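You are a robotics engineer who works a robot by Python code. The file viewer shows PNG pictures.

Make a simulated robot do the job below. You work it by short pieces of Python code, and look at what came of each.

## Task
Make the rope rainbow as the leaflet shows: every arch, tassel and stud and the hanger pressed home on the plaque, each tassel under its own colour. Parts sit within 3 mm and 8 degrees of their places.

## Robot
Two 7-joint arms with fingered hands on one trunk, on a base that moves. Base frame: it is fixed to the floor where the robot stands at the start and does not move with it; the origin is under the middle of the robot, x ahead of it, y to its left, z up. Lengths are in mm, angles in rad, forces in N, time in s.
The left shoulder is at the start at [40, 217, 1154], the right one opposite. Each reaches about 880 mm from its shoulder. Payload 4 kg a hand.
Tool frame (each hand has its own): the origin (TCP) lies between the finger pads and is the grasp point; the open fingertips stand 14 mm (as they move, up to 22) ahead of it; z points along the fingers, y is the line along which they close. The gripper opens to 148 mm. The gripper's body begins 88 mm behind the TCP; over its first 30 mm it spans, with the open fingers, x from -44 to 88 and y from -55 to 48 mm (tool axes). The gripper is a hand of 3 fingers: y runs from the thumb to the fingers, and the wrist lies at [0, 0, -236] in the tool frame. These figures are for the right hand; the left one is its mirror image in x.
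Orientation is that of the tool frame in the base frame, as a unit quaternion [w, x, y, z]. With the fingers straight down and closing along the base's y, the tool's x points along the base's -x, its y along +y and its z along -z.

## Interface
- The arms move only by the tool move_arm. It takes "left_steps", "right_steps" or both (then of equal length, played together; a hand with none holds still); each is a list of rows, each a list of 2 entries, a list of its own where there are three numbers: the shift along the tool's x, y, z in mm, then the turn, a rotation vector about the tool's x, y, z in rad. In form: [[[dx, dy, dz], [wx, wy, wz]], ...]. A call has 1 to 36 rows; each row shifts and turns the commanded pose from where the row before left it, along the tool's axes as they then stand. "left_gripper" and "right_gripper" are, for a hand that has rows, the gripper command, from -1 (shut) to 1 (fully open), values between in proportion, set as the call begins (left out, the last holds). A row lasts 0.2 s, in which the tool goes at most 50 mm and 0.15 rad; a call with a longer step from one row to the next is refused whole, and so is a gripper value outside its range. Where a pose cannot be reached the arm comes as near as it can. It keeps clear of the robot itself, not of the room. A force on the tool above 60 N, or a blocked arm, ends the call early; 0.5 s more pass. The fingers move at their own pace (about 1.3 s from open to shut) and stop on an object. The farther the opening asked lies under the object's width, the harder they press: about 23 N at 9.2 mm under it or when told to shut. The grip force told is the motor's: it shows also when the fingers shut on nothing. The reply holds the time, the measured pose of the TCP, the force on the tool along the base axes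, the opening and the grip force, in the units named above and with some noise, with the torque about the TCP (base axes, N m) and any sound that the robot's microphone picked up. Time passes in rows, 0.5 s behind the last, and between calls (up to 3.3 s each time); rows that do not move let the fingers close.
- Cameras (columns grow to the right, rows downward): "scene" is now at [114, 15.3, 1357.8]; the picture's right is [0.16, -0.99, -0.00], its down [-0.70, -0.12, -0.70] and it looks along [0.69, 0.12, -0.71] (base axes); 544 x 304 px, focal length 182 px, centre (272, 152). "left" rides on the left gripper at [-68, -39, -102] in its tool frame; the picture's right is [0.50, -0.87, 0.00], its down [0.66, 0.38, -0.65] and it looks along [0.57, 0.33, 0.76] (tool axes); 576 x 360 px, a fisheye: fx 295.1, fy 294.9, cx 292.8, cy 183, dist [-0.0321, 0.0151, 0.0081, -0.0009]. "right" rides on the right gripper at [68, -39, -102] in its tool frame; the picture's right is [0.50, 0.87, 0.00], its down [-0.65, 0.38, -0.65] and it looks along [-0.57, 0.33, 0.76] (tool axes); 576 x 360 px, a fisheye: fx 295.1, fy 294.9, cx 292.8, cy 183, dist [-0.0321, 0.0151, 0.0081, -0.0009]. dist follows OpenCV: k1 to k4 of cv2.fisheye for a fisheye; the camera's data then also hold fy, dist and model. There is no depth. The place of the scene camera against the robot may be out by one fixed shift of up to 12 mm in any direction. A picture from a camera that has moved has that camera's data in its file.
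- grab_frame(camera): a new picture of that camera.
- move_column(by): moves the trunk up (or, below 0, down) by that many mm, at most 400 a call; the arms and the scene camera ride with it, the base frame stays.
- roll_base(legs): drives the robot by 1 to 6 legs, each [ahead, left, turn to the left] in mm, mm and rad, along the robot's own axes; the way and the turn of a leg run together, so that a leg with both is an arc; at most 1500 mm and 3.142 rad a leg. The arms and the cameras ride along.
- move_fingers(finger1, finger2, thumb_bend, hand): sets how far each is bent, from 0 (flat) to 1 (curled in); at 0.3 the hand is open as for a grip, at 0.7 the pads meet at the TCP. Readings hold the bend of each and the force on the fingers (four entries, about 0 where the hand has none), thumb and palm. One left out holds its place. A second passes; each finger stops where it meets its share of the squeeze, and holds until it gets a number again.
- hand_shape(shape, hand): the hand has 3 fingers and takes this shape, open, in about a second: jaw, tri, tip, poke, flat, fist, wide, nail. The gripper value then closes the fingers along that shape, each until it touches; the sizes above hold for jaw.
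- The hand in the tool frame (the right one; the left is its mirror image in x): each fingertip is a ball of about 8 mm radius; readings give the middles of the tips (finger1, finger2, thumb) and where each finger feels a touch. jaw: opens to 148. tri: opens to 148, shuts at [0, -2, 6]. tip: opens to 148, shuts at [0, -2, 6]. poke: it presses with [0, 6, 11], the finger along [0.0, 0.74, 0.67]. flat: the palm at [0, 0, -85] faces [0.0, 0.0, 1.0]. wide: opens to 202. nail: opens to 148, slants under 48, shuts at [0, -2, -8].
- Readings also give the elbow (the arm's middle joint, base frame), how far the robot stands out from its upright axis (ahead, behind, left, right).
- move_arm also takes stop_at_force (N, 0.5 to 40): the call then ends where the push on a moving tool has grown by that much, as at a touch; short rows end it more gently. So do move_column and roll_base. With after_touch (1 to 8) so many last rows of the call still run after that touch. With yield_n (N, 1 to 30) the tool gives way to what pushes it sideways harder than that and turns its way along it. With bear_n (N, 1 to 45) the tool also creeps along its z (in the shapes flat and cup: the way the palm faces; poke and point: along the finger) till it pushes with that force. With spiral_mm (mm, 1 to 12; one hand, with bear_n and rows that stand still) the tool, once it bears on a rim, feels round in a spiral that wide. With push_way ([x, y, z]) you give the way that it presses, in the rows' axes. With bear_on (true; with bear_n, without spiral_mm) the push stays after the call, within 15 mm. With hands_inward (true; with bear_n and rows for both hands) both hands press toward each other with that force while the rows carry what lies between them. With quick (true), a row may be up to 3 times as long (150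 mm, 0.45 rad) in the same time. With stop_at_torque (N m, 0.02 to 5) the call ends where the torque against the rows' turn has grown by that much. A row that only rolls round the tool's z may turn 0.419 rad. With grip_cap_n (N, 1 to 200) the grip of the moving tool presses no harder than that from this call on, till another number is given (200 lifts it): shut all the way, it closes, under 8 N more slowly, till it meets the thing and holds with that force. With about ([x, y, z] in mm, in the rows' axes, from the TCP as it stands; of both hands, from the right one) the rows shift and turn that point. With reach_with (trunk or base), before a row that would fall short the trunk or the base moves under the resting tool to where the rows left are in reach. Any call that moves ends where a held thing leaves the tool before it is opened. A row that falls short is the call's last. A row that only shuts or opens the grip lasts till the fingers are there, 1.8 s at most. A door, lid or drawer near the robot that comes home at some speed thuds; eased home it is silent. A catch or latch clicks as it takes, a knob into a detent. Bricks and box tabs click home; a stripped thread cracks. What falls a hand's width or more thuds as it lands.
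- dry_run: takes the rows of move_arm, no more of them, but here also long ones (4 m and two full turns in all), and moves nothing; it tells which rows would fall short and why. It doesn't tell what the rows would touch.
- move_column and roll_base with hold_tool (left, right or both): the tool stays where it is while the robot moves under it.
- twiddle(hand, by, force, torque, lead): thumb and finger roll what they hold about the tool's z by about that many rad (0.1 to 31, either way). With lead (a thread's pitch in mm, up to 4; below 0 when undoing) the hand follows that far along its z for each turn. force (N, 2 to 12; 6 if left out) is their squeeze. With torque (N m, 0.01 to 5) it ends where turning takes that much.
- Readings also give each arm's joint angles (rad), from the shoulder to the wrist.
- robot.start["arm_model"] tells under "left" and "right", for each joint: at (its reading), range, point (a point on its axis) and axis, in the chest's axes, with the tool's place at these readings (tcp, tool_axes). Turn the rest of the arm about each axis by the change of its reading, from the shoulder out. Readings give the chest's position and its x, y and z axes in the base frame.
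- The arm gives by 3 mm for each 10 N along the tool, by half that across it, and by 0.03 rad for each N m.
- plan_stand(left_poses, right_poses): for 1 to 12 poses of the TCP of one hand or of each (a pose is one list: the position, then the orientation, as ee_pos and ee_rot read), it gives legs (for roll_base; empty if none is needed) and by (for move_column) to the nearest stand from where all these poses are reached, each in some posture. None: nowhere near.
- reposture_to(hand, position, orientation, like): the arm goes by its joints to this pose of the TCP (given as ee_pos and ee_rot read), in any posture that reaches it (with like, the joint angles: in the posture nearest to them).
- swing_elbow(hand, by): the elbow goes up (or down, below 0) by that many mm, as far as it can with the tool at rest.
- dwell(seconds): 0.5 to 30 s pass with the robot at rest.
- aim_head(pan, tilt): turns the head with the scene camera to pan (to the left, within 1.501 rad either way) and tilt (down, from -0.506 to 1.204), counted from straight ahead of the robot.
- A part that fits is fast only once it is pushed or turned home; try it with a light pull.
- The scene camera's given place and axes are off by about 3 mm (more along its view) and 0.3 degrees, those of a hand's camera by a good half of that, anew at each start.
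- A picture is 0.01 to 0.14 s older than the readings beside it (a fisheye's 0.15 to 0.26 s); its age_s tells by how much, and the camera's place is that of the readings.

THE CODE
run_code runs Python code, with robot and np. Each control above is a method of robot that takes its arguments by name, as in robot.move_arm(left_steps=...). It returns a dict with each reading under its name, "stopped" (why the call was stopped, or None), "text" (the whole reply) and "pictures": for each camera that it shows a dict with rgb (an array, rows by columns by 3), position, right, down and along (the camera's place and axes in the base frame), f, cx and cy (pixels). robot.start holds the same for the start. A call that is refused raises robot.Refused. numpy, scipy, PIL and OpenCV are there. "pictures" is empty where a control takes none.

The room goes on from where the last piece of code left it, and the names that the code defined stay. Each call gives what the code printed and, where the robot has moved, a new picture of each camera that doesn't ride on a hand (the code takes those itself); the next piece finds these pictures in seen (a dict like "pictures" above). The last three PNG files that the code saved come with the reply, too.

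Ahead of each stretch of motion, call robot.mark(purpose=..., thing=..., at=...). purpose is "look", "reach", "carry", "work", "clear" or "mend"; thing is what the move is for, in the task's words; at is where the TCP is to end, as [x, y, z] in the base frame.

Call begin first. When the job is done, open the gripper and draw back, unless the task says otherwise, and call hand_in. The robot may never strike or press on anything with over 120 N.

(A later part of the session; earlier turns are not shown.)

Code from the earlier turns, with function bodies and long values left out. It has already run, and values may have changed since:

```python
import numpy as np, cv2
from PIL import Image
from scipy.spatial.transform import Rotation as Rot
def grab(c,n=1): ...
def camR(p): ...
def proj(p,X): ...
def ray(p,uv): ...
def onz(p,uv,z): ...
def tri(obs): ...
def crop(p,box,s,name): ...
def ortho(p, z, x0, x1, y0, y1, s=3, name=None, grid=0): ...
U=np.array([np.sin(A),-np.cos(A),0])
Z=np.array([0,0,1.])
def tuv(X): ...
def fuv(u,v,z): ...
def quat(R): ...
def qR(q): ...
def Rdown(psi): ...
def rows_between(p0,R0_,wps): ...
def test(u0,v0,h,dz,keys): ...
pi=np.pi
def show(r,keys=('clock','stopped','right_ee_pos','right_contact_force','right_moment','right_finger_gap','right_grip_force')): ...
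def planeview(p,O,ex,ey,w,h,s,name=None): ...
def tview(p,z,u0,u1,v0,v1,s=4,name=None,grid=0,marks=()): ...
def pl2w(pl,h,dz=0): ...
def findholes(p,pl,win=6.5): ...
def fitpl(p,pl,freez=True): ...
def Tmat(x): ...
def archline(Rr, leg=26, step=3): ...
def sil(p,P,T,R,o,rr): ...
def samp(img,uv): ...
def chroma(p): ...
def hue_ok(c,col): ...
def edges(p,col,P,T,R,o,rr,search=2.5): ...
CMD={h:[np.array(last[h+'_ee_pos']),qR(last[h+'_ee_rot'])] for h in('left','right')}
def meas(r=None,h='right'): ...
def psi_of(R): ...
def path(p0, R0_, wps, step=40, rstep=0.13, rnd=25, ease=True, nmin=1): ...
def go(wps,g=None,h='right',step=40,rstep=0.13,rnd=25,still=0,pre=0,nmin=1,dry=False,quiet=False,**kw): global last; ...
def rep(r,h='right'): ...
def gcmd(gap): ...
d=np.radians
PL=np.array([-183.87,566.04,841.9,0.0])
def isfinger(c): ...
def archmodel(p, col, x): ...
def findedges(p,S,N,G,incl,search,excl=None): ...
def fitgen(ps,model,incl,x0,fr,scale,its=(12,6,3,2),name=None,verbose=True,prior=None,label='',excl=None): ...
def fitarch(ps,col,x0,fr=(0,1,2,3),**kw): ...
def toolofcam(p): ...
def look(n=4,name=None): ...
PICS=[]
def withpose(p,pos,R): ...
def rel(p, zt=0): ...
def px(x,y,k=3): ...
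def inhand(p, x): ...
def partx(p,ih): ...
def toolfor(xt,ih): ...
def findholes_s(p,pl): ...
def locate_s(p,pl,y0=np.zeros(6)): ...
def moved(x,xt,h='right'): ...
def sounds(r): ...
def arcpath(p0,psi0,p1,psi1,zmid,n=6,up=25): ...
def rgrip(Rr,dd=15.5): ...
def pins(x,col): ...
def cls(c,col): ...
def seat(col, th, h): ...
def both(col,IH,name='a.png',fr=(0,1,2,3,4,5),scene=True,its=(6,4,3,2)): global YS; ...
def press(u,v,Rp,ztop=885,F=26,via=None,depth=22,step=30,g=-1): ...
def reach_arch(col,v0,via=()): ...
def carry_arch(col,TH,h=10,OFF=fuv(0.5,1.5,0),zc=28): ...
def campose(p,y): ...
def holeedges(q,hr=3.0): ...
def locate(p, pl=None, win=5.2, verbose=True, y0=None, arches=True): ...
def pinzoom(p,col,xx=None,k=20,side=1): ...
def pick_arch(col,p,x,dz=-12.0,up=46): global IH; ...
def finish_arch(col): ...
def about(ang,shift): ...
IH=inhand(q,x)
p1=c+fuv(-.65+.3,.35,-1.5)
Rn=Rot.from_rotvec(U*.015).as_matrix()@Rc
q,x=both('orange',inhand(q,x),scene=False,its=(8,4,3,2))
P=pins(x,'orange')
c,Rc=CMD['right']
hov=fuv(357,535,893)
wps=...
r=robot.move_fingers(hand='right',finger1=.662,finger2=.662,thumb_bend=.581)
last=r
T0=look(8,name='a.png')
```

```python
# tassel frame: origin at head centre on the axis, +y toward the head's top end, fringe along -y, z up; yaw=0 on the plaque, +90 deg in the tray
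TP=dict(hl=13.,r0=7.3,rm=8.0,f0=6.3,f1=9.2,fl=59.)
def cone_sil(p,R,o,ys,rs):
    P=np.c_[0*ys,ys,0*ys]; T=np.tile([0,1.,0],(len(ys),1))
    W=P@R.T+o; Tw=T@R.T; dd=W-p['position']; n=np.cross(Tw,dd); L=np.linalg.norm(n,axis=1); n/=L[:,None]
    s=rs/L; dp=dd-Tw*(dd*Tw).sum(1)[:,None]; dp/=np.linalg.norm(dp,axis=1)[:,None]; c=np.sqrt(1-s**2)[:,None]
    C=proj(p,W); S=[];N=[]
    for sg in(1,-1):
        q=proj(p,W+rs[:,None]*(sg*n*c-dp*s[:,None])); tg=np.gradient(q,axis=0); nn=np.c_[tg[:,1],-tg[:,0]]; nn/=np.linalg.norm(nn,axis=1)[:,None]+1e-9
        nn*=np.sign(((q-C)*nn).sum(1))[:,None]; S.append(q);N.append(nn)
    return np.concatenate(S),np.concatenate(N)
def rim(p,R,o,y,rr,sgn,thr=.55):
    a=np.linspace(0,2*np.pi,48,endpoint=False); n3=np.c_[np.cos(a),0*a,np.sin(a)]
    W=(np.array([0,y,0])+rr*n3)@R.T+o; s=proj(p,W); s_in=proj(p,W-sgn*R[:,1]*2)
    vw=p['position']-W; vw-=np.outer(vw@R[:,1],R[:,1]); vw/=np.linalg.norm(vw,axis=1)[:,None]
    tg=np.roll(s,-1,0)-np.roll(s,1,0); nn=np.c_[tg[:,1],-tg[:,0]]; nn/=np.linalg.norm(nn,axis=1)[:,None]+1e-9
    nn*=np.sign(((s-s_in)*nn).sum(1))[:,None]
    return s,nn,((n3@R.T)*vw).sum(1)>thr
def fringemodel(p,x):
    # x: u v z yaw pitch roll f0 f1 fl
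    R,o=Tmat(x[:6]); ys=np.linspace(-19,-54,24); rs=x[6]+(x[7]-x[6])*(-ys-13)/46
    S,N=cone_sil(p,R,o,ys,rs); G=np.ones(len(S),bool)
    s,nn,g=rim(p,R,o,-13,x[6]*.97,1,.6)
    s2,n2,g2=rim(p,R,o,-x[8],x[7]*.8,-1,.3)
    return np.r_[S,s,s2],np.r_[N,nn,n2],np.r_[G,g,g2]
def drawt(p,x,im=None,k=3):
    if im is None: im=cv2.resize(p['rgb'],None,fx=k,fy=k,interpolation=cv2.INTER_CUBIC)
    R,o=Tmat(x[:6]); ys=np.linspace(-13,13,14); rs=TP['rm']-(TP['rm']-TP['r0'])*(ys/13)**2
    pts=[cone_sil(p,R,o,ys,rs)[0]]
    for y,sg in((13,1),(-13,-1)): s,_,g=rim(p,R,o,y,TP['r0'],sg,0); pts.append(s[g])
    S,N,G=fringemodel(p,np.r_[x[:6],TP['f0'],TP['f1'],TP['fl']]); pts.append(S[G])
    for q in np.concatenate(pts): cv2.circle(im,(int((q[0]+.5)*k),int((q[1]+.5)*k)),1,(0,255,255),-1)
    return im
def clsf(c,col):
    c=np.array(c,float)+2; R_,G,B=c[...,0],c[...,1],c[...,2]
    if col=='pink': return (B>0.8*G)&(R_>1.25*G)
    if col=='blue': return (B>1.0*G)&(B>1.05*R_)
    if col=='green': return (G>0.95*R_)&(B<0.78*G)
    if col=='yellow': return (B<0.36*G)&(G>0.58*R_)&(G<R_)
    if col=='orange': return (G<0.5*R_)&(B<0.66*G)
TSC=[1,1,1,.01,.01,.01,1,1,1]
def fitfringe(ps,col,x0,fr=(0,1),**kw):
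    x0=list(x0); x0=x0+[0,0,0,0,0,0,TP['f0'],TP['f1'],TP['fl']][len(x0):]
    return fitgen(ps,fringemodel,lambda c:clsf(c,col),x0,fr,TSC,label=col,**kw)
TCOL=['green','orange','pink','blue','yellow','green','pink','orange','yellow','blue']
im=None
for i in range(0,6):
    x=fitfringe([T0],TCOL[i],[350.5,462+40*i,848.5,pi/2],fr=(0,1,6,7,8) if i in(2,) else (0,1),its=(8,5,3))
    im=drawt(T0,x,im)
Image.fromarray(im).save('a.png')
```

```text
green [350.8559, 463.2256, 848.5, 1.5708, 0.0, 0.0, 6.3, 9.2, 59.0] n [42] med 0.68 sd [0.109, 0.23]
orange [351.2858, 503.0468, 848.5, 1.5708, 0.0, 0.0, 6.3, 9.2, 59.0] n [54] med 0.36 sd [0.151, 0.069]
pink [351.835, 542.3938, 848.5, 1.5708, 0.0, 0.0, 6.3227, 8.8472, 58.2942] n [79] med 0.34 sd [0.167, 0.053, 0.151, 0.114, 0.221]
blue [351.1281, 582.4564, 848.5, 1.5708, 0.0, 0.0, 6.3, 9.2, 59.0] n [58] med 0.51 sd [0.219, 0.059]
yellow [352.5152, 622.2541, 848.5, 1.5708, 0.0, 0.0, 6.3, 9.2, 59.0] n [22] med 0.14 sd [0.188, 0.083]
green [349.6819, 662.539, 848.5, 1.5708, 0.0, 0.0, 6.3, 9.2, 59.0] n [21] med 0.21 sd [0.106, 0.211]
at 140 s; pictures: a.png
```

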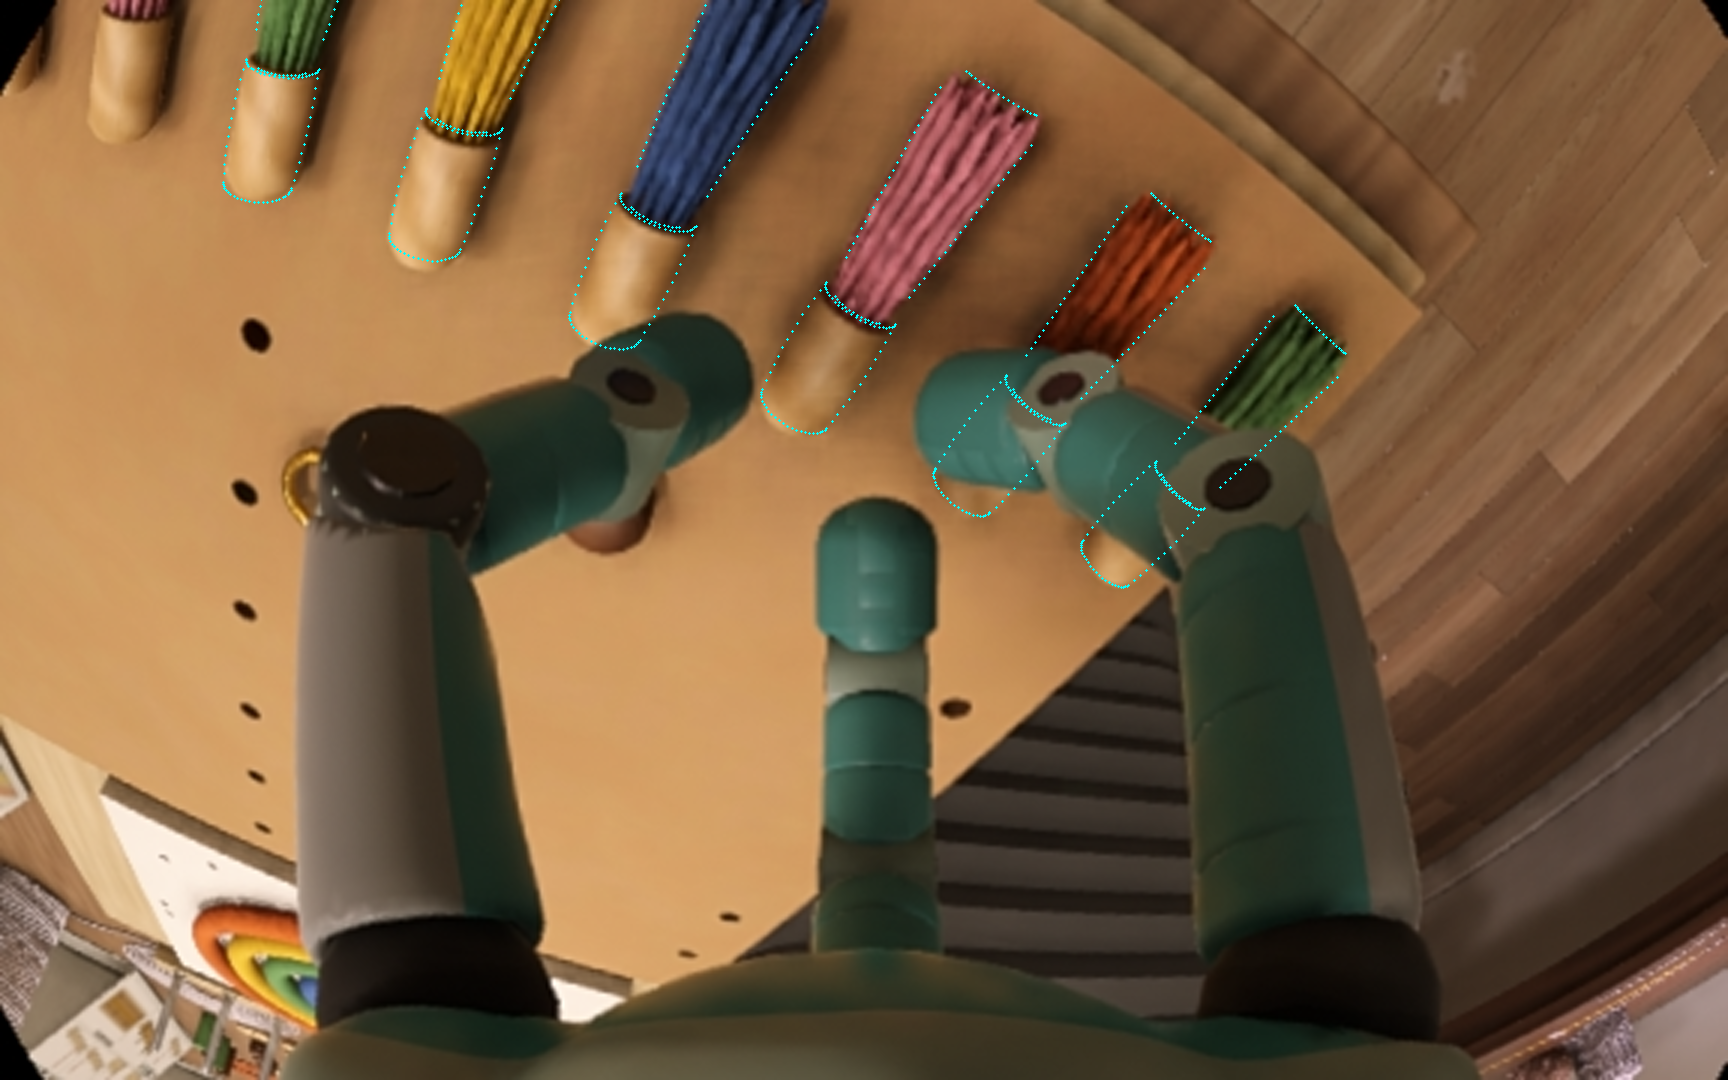

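```python
import inspect
T0b=look(4,'t0b.png')
S=grab('scene',4); crop(S,(0,0,544,304),3,'s.png')
tview(T0b,847,300,440,440,640,5,'tv.png',grid=20)
print(last['text'])
```

```text
cam-tool [356.8 534.5 892.7] -meas [-1.5  0.1  2.2] -cmd [-0.2 -0.5 -0.3] rot-cmd [-0.0104  0.0054  0.0049]
clock: 140.3
left_ee_pos: [317.3, 559.9, 1212.7]
left_ee_rot: [-0.001, -0.297, 0.955, -0.001]
left_contact_force: [0.6, 0.7, 0.2]
left_mean force: [-0.13, 0.2, 0.03]
left_moment: [0.01, -0.02, 0.0]
left_finger_gap: 147.8
left_grip_force: 0.0
left_shape: jaw
left_bend: [0.3, 0.3, 0.3]
left_finger forces: [0.1, 0.1, 0.1, 0.0, 0.1, 0.1]
left_fingertips: [[-71.7, 40.7, 5.9], [70.8, 41.0, 5.4], [0.6, -82.2, 6.4]]
left_joint angles: [2.066, 0.881, -1.456, 1.998, -1.96, 2.389, -1.257]
left_elbow: [85.6, 688.6, 1352.0]
right_ee_pos: [618.2, -178.2, 890.5]
right_ee_rot: [0.002, 0.809, -0.588, -0.004]
right_contact_force: [-0.7, -0.1, -0.6]
right_mean force: [-0.11, 0.02, 0.01]
right_moment: [0.0, 0.01, 0.02]
right_finger_gap: 25.0
right_grip_force: 0.1
right_shape: fingers
right_bend: [0.66, 0.66, 0.58]
right_finger forces: [0.0, 0.1, 0.1, 0.0, 0.0, 0.0]
right_fingertips: [[13.6, 8.9, 5.6], [-13.5, 8.1, 6.0], [-0.5, -29.5, 6.1]]
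right_joint angles: [1.52, 1.895, -1.895, 2.119, -2.182, 1.484, 0.108]
right_elbow: [424.1, -354.1, 1224.1]
trunk travel left (down, up): [-399.0, 107.0]
robot x, y, heading: [141.0, 141.5, 0.599]
stands out: [476.0, 276.0, 546.0, 640.0]
chest position: [143.7, 145.4, 1227.6]
chest axes: [[0.8242, 0.5663, -0.0025], [-0.5663, 0.8242, 0.0009], [0.0026, 0.0006, 1.0]]
head pan, tilt: [-0.45, 0.848]
at 140 s; pictures: t0b.png, s.png, tv.png
```

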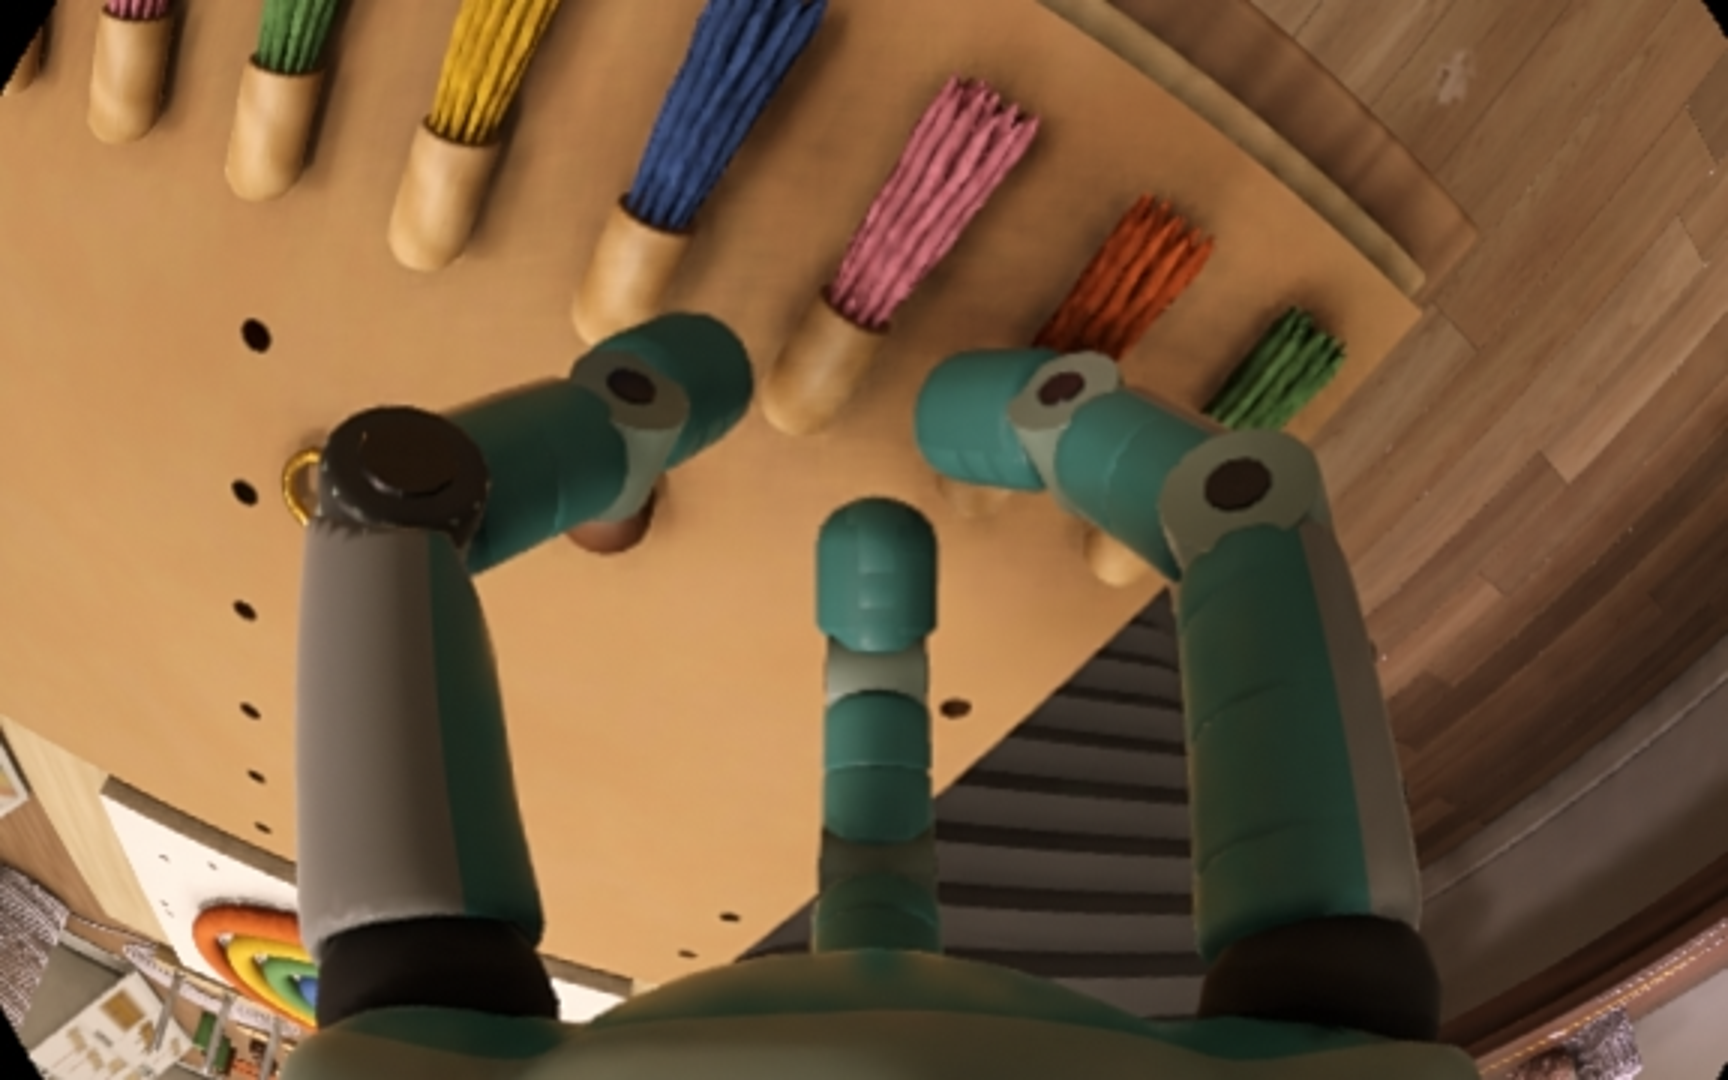

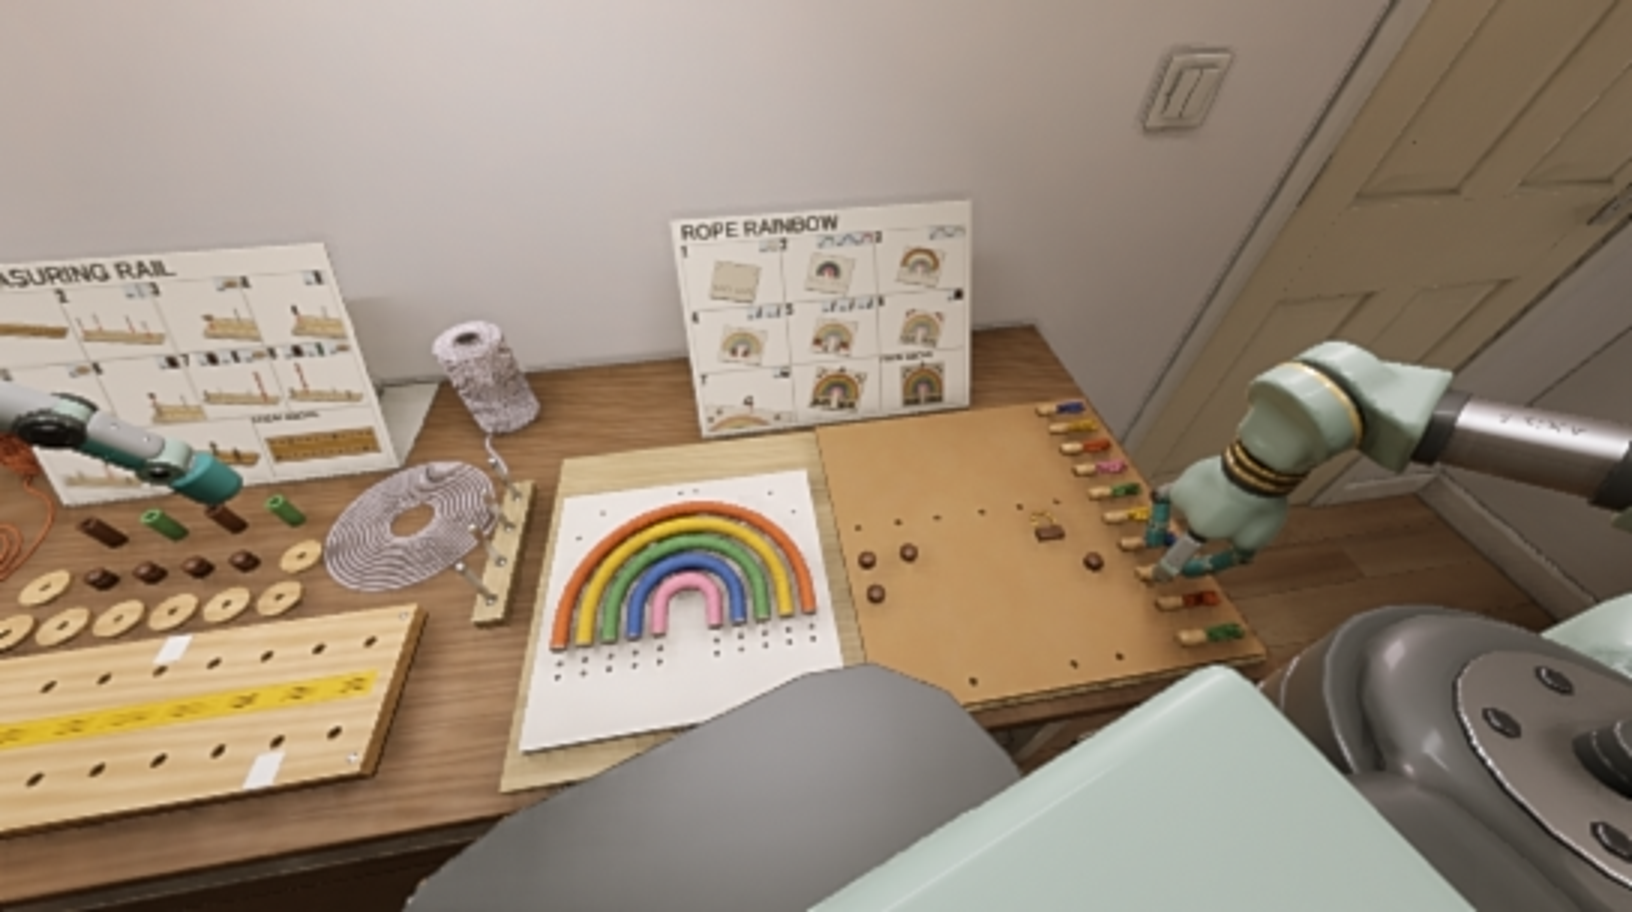

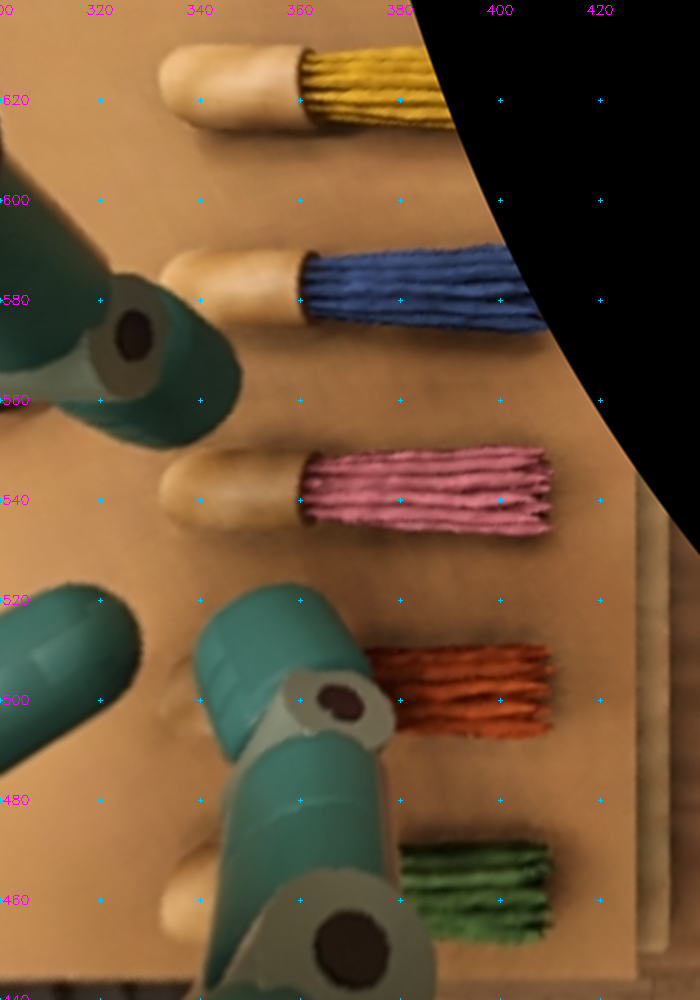

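```python
robot.mark(purpose='reach',thing='pink tassel',at=fuv(355.4,531.6,863).tolist())
R180=Rdown(d(180))
r=go([(fuv(355.4,531.6,880),R180),(fuv(355.4,531.6,863),R180)],step=8,rnd=6,stop_at_force=5,still=2)
Ta=look(4,'ta.png')
xa=fitfringe([T0b,Ta],'pink',[351.8,542.4,848.5,d(90),0,0,6.3,8.85,58.3],fr=(0,1,2,3))
xa1=fitfringe([Ta],'pink',xa,fr=(0,1,2,3),name='f.png')
print(inhand(Ta,xa)[0],inhand(Ta,xa1)[0])
```

```text
t=142.2 stop=None uvz=[356.  531.3 859.8] cmd=[355.4 531.6 863. ] psi=180.22 zax=[-0.003 -0.01  -1.   ] F=[ 0.4 -0.2  0.5] M=[-0.01  0.01  0.01] gap=25.0 grip=0.1 ff=[0.1, 0.0, 0.0, 0.0, 0.1, 0.1] tips=[[13.6, 8.9, 5.6], [-13.5, 8.1, 6.0], [-0.5, -29.5, 6.1]] ["right joints allow a turn about the tool's z of: [3.491, -3.316]"]
cam-tool [355.1 532.3 861. ] -meas [-0.8  0.9  1.2] -cmd [-0.3  0.7 -2. ] rot-cmd [-0.0111  0.0046  0.0049]
pink [348.6419, 540.8843, 840.3057, 1.5751, 0.0, 0.0, 6.3, 8.85, 58.3] n [55, 46] med 0.46 sd [0.26, 0.248, 0.57, 0.005]
pink [353.7197, 543.1863, 847.7871, 1.5751, 0.0, 0.0, 6.3, 8.85, 58.3] n [62] med 0.23 sd [0.154, 0.182, 0.426, 0.004]
[-6.34469715 -8.87262532 20.58461096] [ -1.29065026 -11.06627413  13.05471649]
at 142 s; pictures: scene, ta.png, f.png
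```

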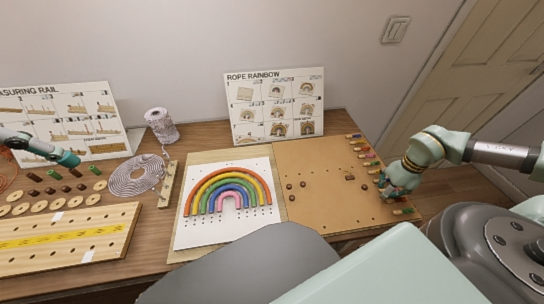

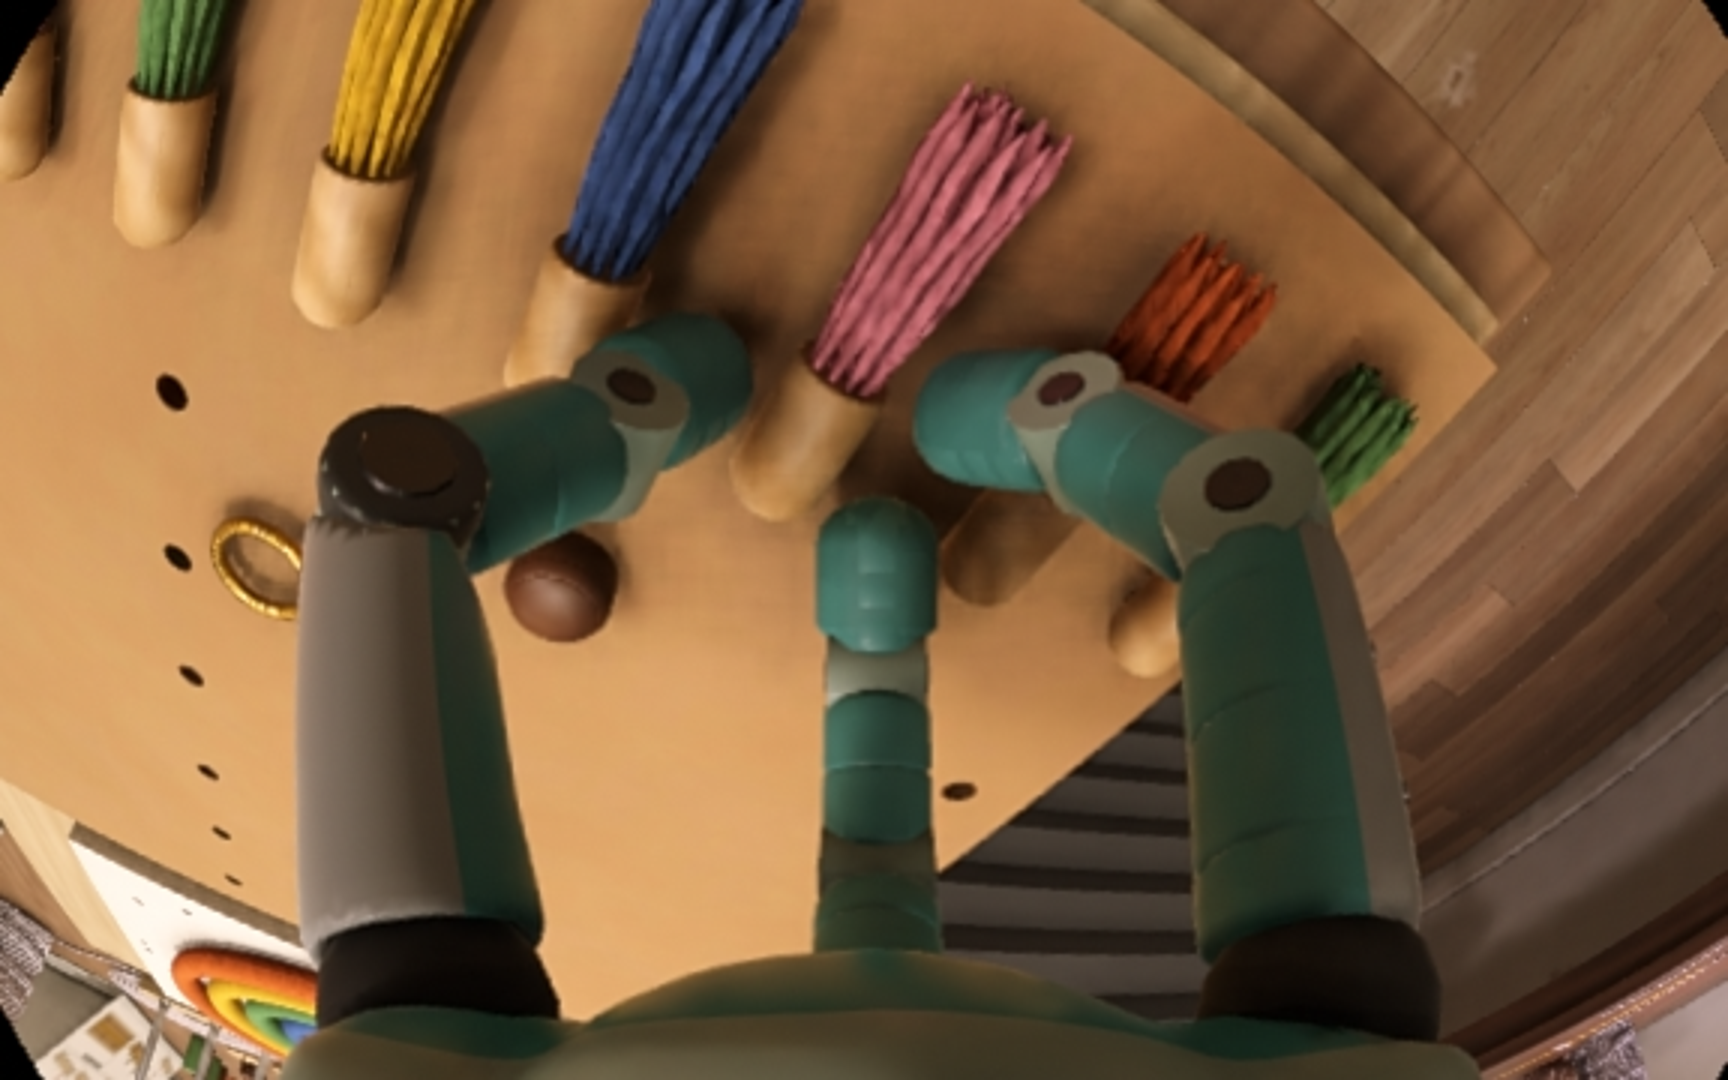

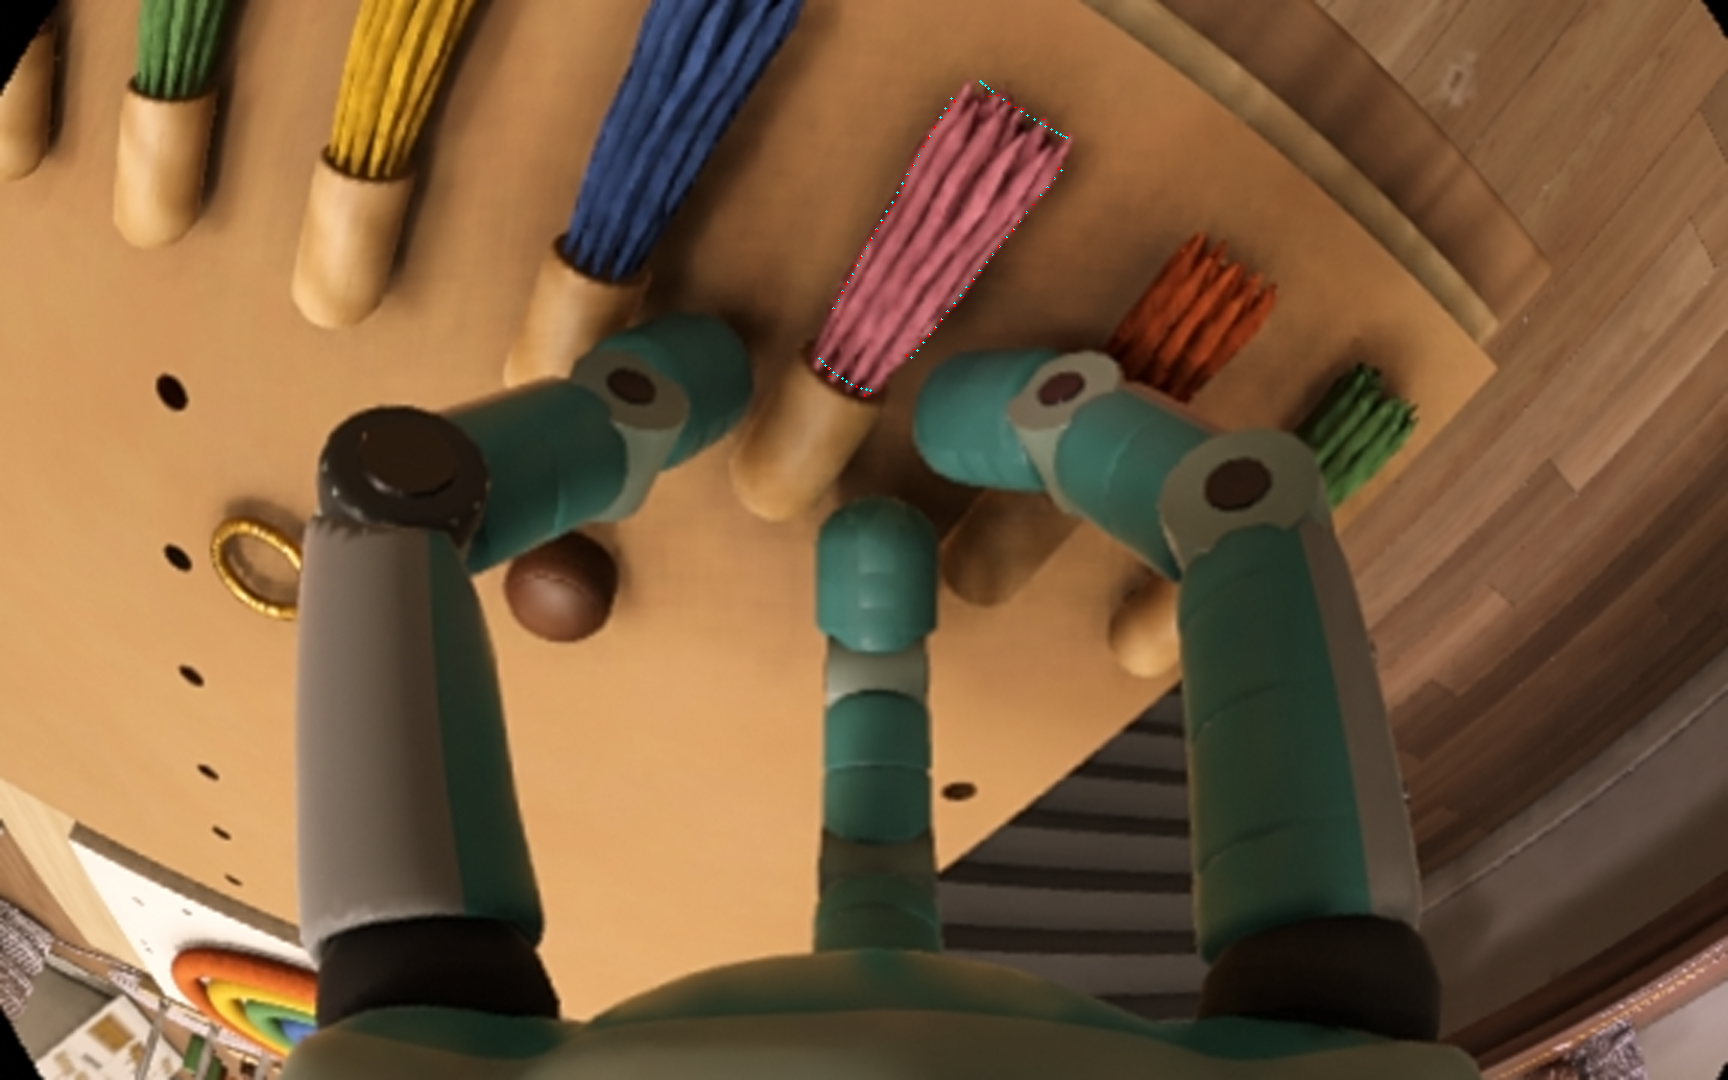

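```python
r=robot.move_fingers(finger1=.76,finger2=.76,thumb_bend=.70,hand='right'); last=r; rep(r); print(r['right_bend'])
Tb=look(4,'tb.png')
xb=fitfringe([Tb],'pink',xa1,fr=(0,1,2,3),name='f.png')
print(inhand(Tb,xb)[0])
```

```text
t=143.5 stop=None uvz=[354.9 537.  864.8] cmd=[355.4 531.6 863. ] psi=180.38 zax=[-0.002  0.003 -1.   ] F=[-0.4  7.3  5.5] M=[ 0.15 -0.02 -0.02] gap=10.6 grip=11.5 ff=[0.1, 0.1, 0.1, 0.1, 24.4, 0.0] tips=[[5.9, 10.1, 3.9], [-4.9, 10.1, 3.7], [-0.2, -14.9, 9.6]] []
[0.7, 0.7, 0.69]
cam-tool [355.2 536.9 862.5] -meas [ 0.2 -0.1 -2.3] -cmd [-0.2  5.3 -0.5] rot-cmd [0.0056 0.0026 0.0063]
pink [353.2308, 537.5641, 846.3303, 1.5823, 0.0, 0.0, 6.3, 8.85, 58.3] n [67] med 0.41 sd [0.173, 0.293, 0.578, 0.007]
[-1.90978972 -0.60845958 16.13947429]
at 144 s; pictures: scene, tb.png, f.png
```

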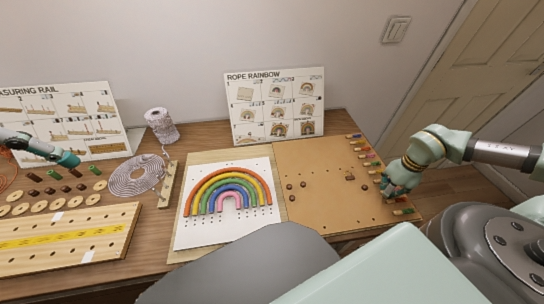

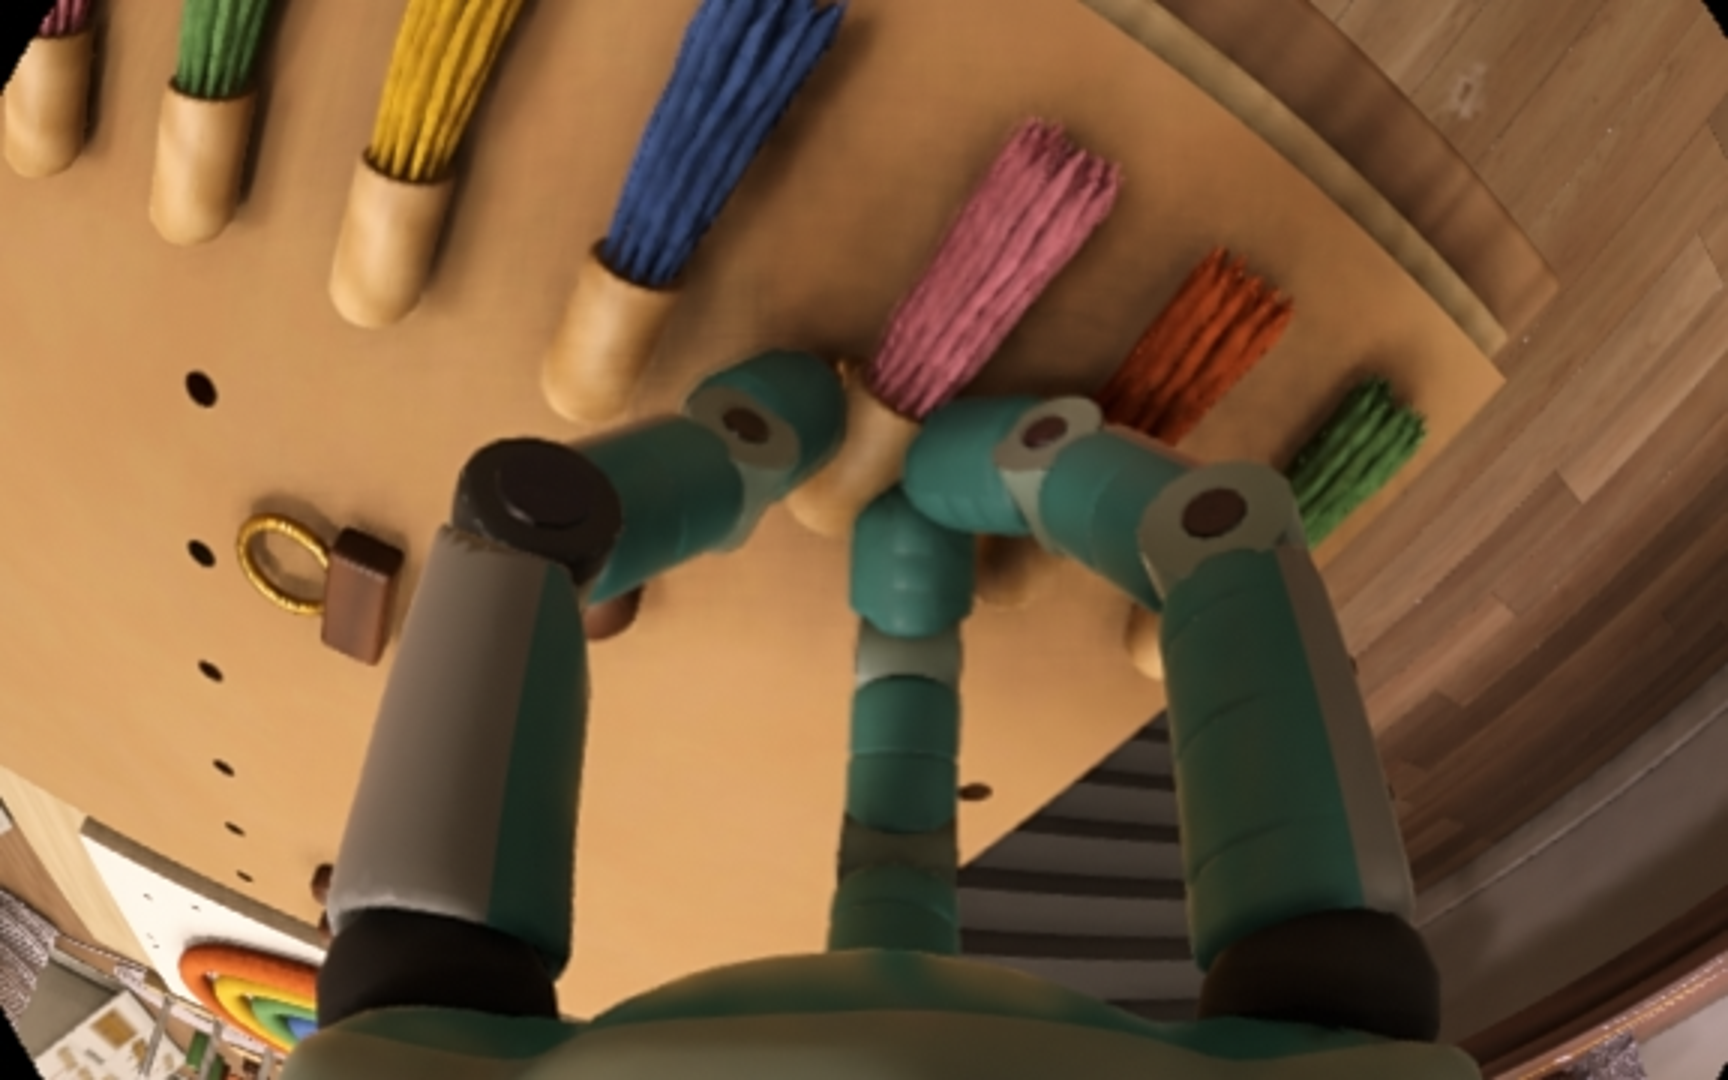

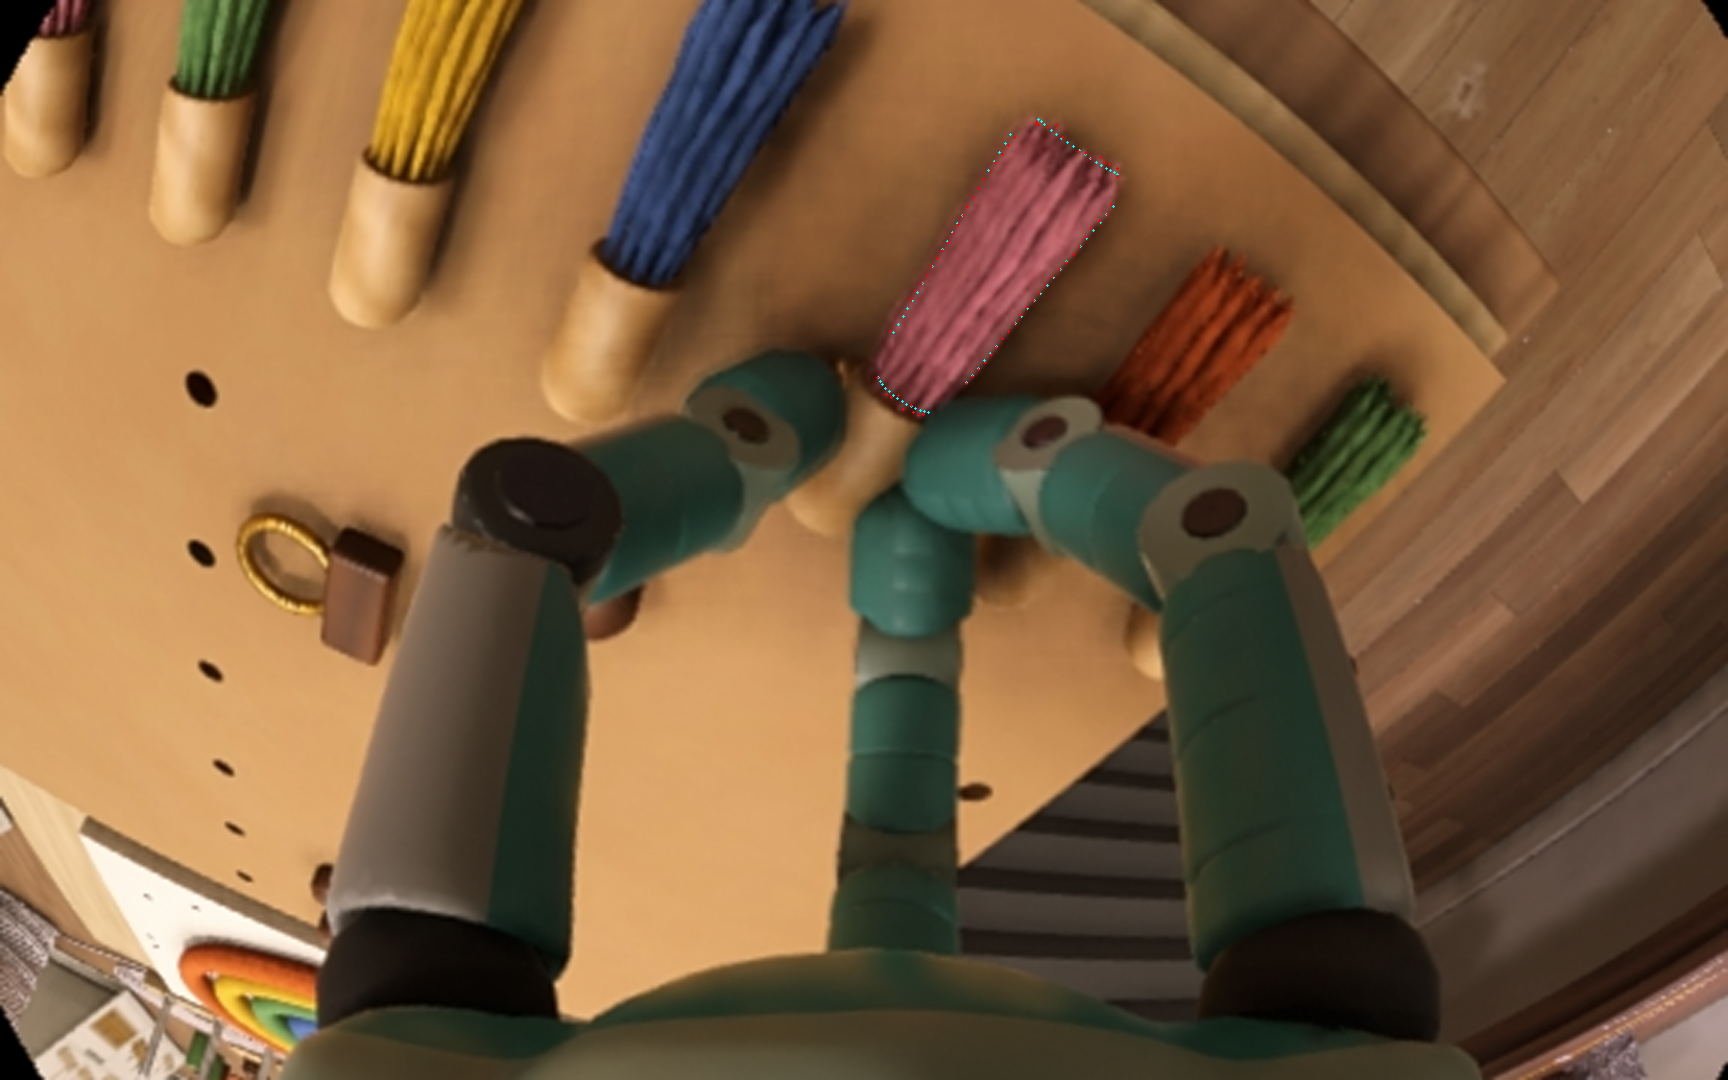

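```python
print(r['text'])
q=robot.grab_frame(camera='right'); print(q['text'])
Tb=look(4); crop(Tb,(230,20,420,220),7,'tb.png')
xb=fitfringe([Tb],'pink',xb,fr=(0,1,2,3,4))
print(inhand(Tb,xb)[0])
```

```text
clock: 143.5
left_ee_pos: [317.7, 560.5, 1212.4]
left_ee_rot: [-0.002, -0.297, 0.955, -0.001]
left_contact_force: [-0.4, 0.3, -0.9]
left_mean force: [0.07, 0.06, 0.24]
left_moment: [-0.01, 0.01, -0.01]
left_finger_gap: 147.8
left_grip_force: 0.1
left_shape: jaw
left_bend: [0.3, 0.3, 0.3]
left_finger forces: [0.2, 0.0, 0.1, 0.0, 0.0, 0.0]
left_fingertips: [[-71.7, 40.7, 5.9], [70.8, 41.0, 5.4], [0.6, -82.2, 6.4]]
left_joint angles: [2.066, 0.883, -1.456, 1.998, -1.96, 2.389, -1.257]
left_elbow: [83.3, 687.8, 1353.8]
right_ee_pos: [619.7, -174.2, 864.8]
right_ee_rot: [-0.002, 0.81, -0.587, 0.0]
right_contact_force: [6.8, 2.6, 5.5]
right_mean force: [2.12, 0.07, 4.66]
right_moment: [0.03, -0.15, -0.02]
right_finger_gap: 10.6
right_grip_force: 11.5
right_shape: fingers
right_bend: [0.7, 0.7, 0.69]
right_finger forces: [0.1, 0.1, 0.1, 0.1, 24.4, 0.0]
right_fingertips: [[5.9, 10.1, 3.9], [-4.9, 10.1, 3.7], [-0.2, -14.9, 9.6]]
right_touch: [-, -, [-0.2, -9.9, 10.2]]
right_joint angles: [1.511, 1.864, -1.993, 2.096, -2.194, 1.351, 0.185]
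right_elbow: [434.8, -352.8, 1220.2]
trunk travel left (down, up): [-399.0, 107.0]
robot x, y, heading: [141.1, 141.5, 0.599]
stands out: [477.0, 276.0, 546.0, 639.0]
chest position: [146.0, 145.2, 1227.0]
chest axes: [[0.824, 0.5666, -0.0034], [-0.5666, 0.824, 0.0008], [0.0032, 0.0013, 1.0]]
head pan, tilt: [-0.45, 0.848]
taken
cam-tool [355.2 536.9 862.5] -meas [ 0.2 -0.1 -2.3] -cmd [-0.2  5.3 -0.5] rot-cmd [0.0056 0.0026 0.0063]
pink [352.4993, 538.8637, 849.5844, 1.5267, 0.1447, 0.0, 6.3, 8.85, 58.3] n [65] med 0.29 sd [0.164, 0.424, 0.98, 0.014, 0.038]
[-2.64153635 -1.93068998 12.89461465]
at 144 s; pictures: tb.png
```

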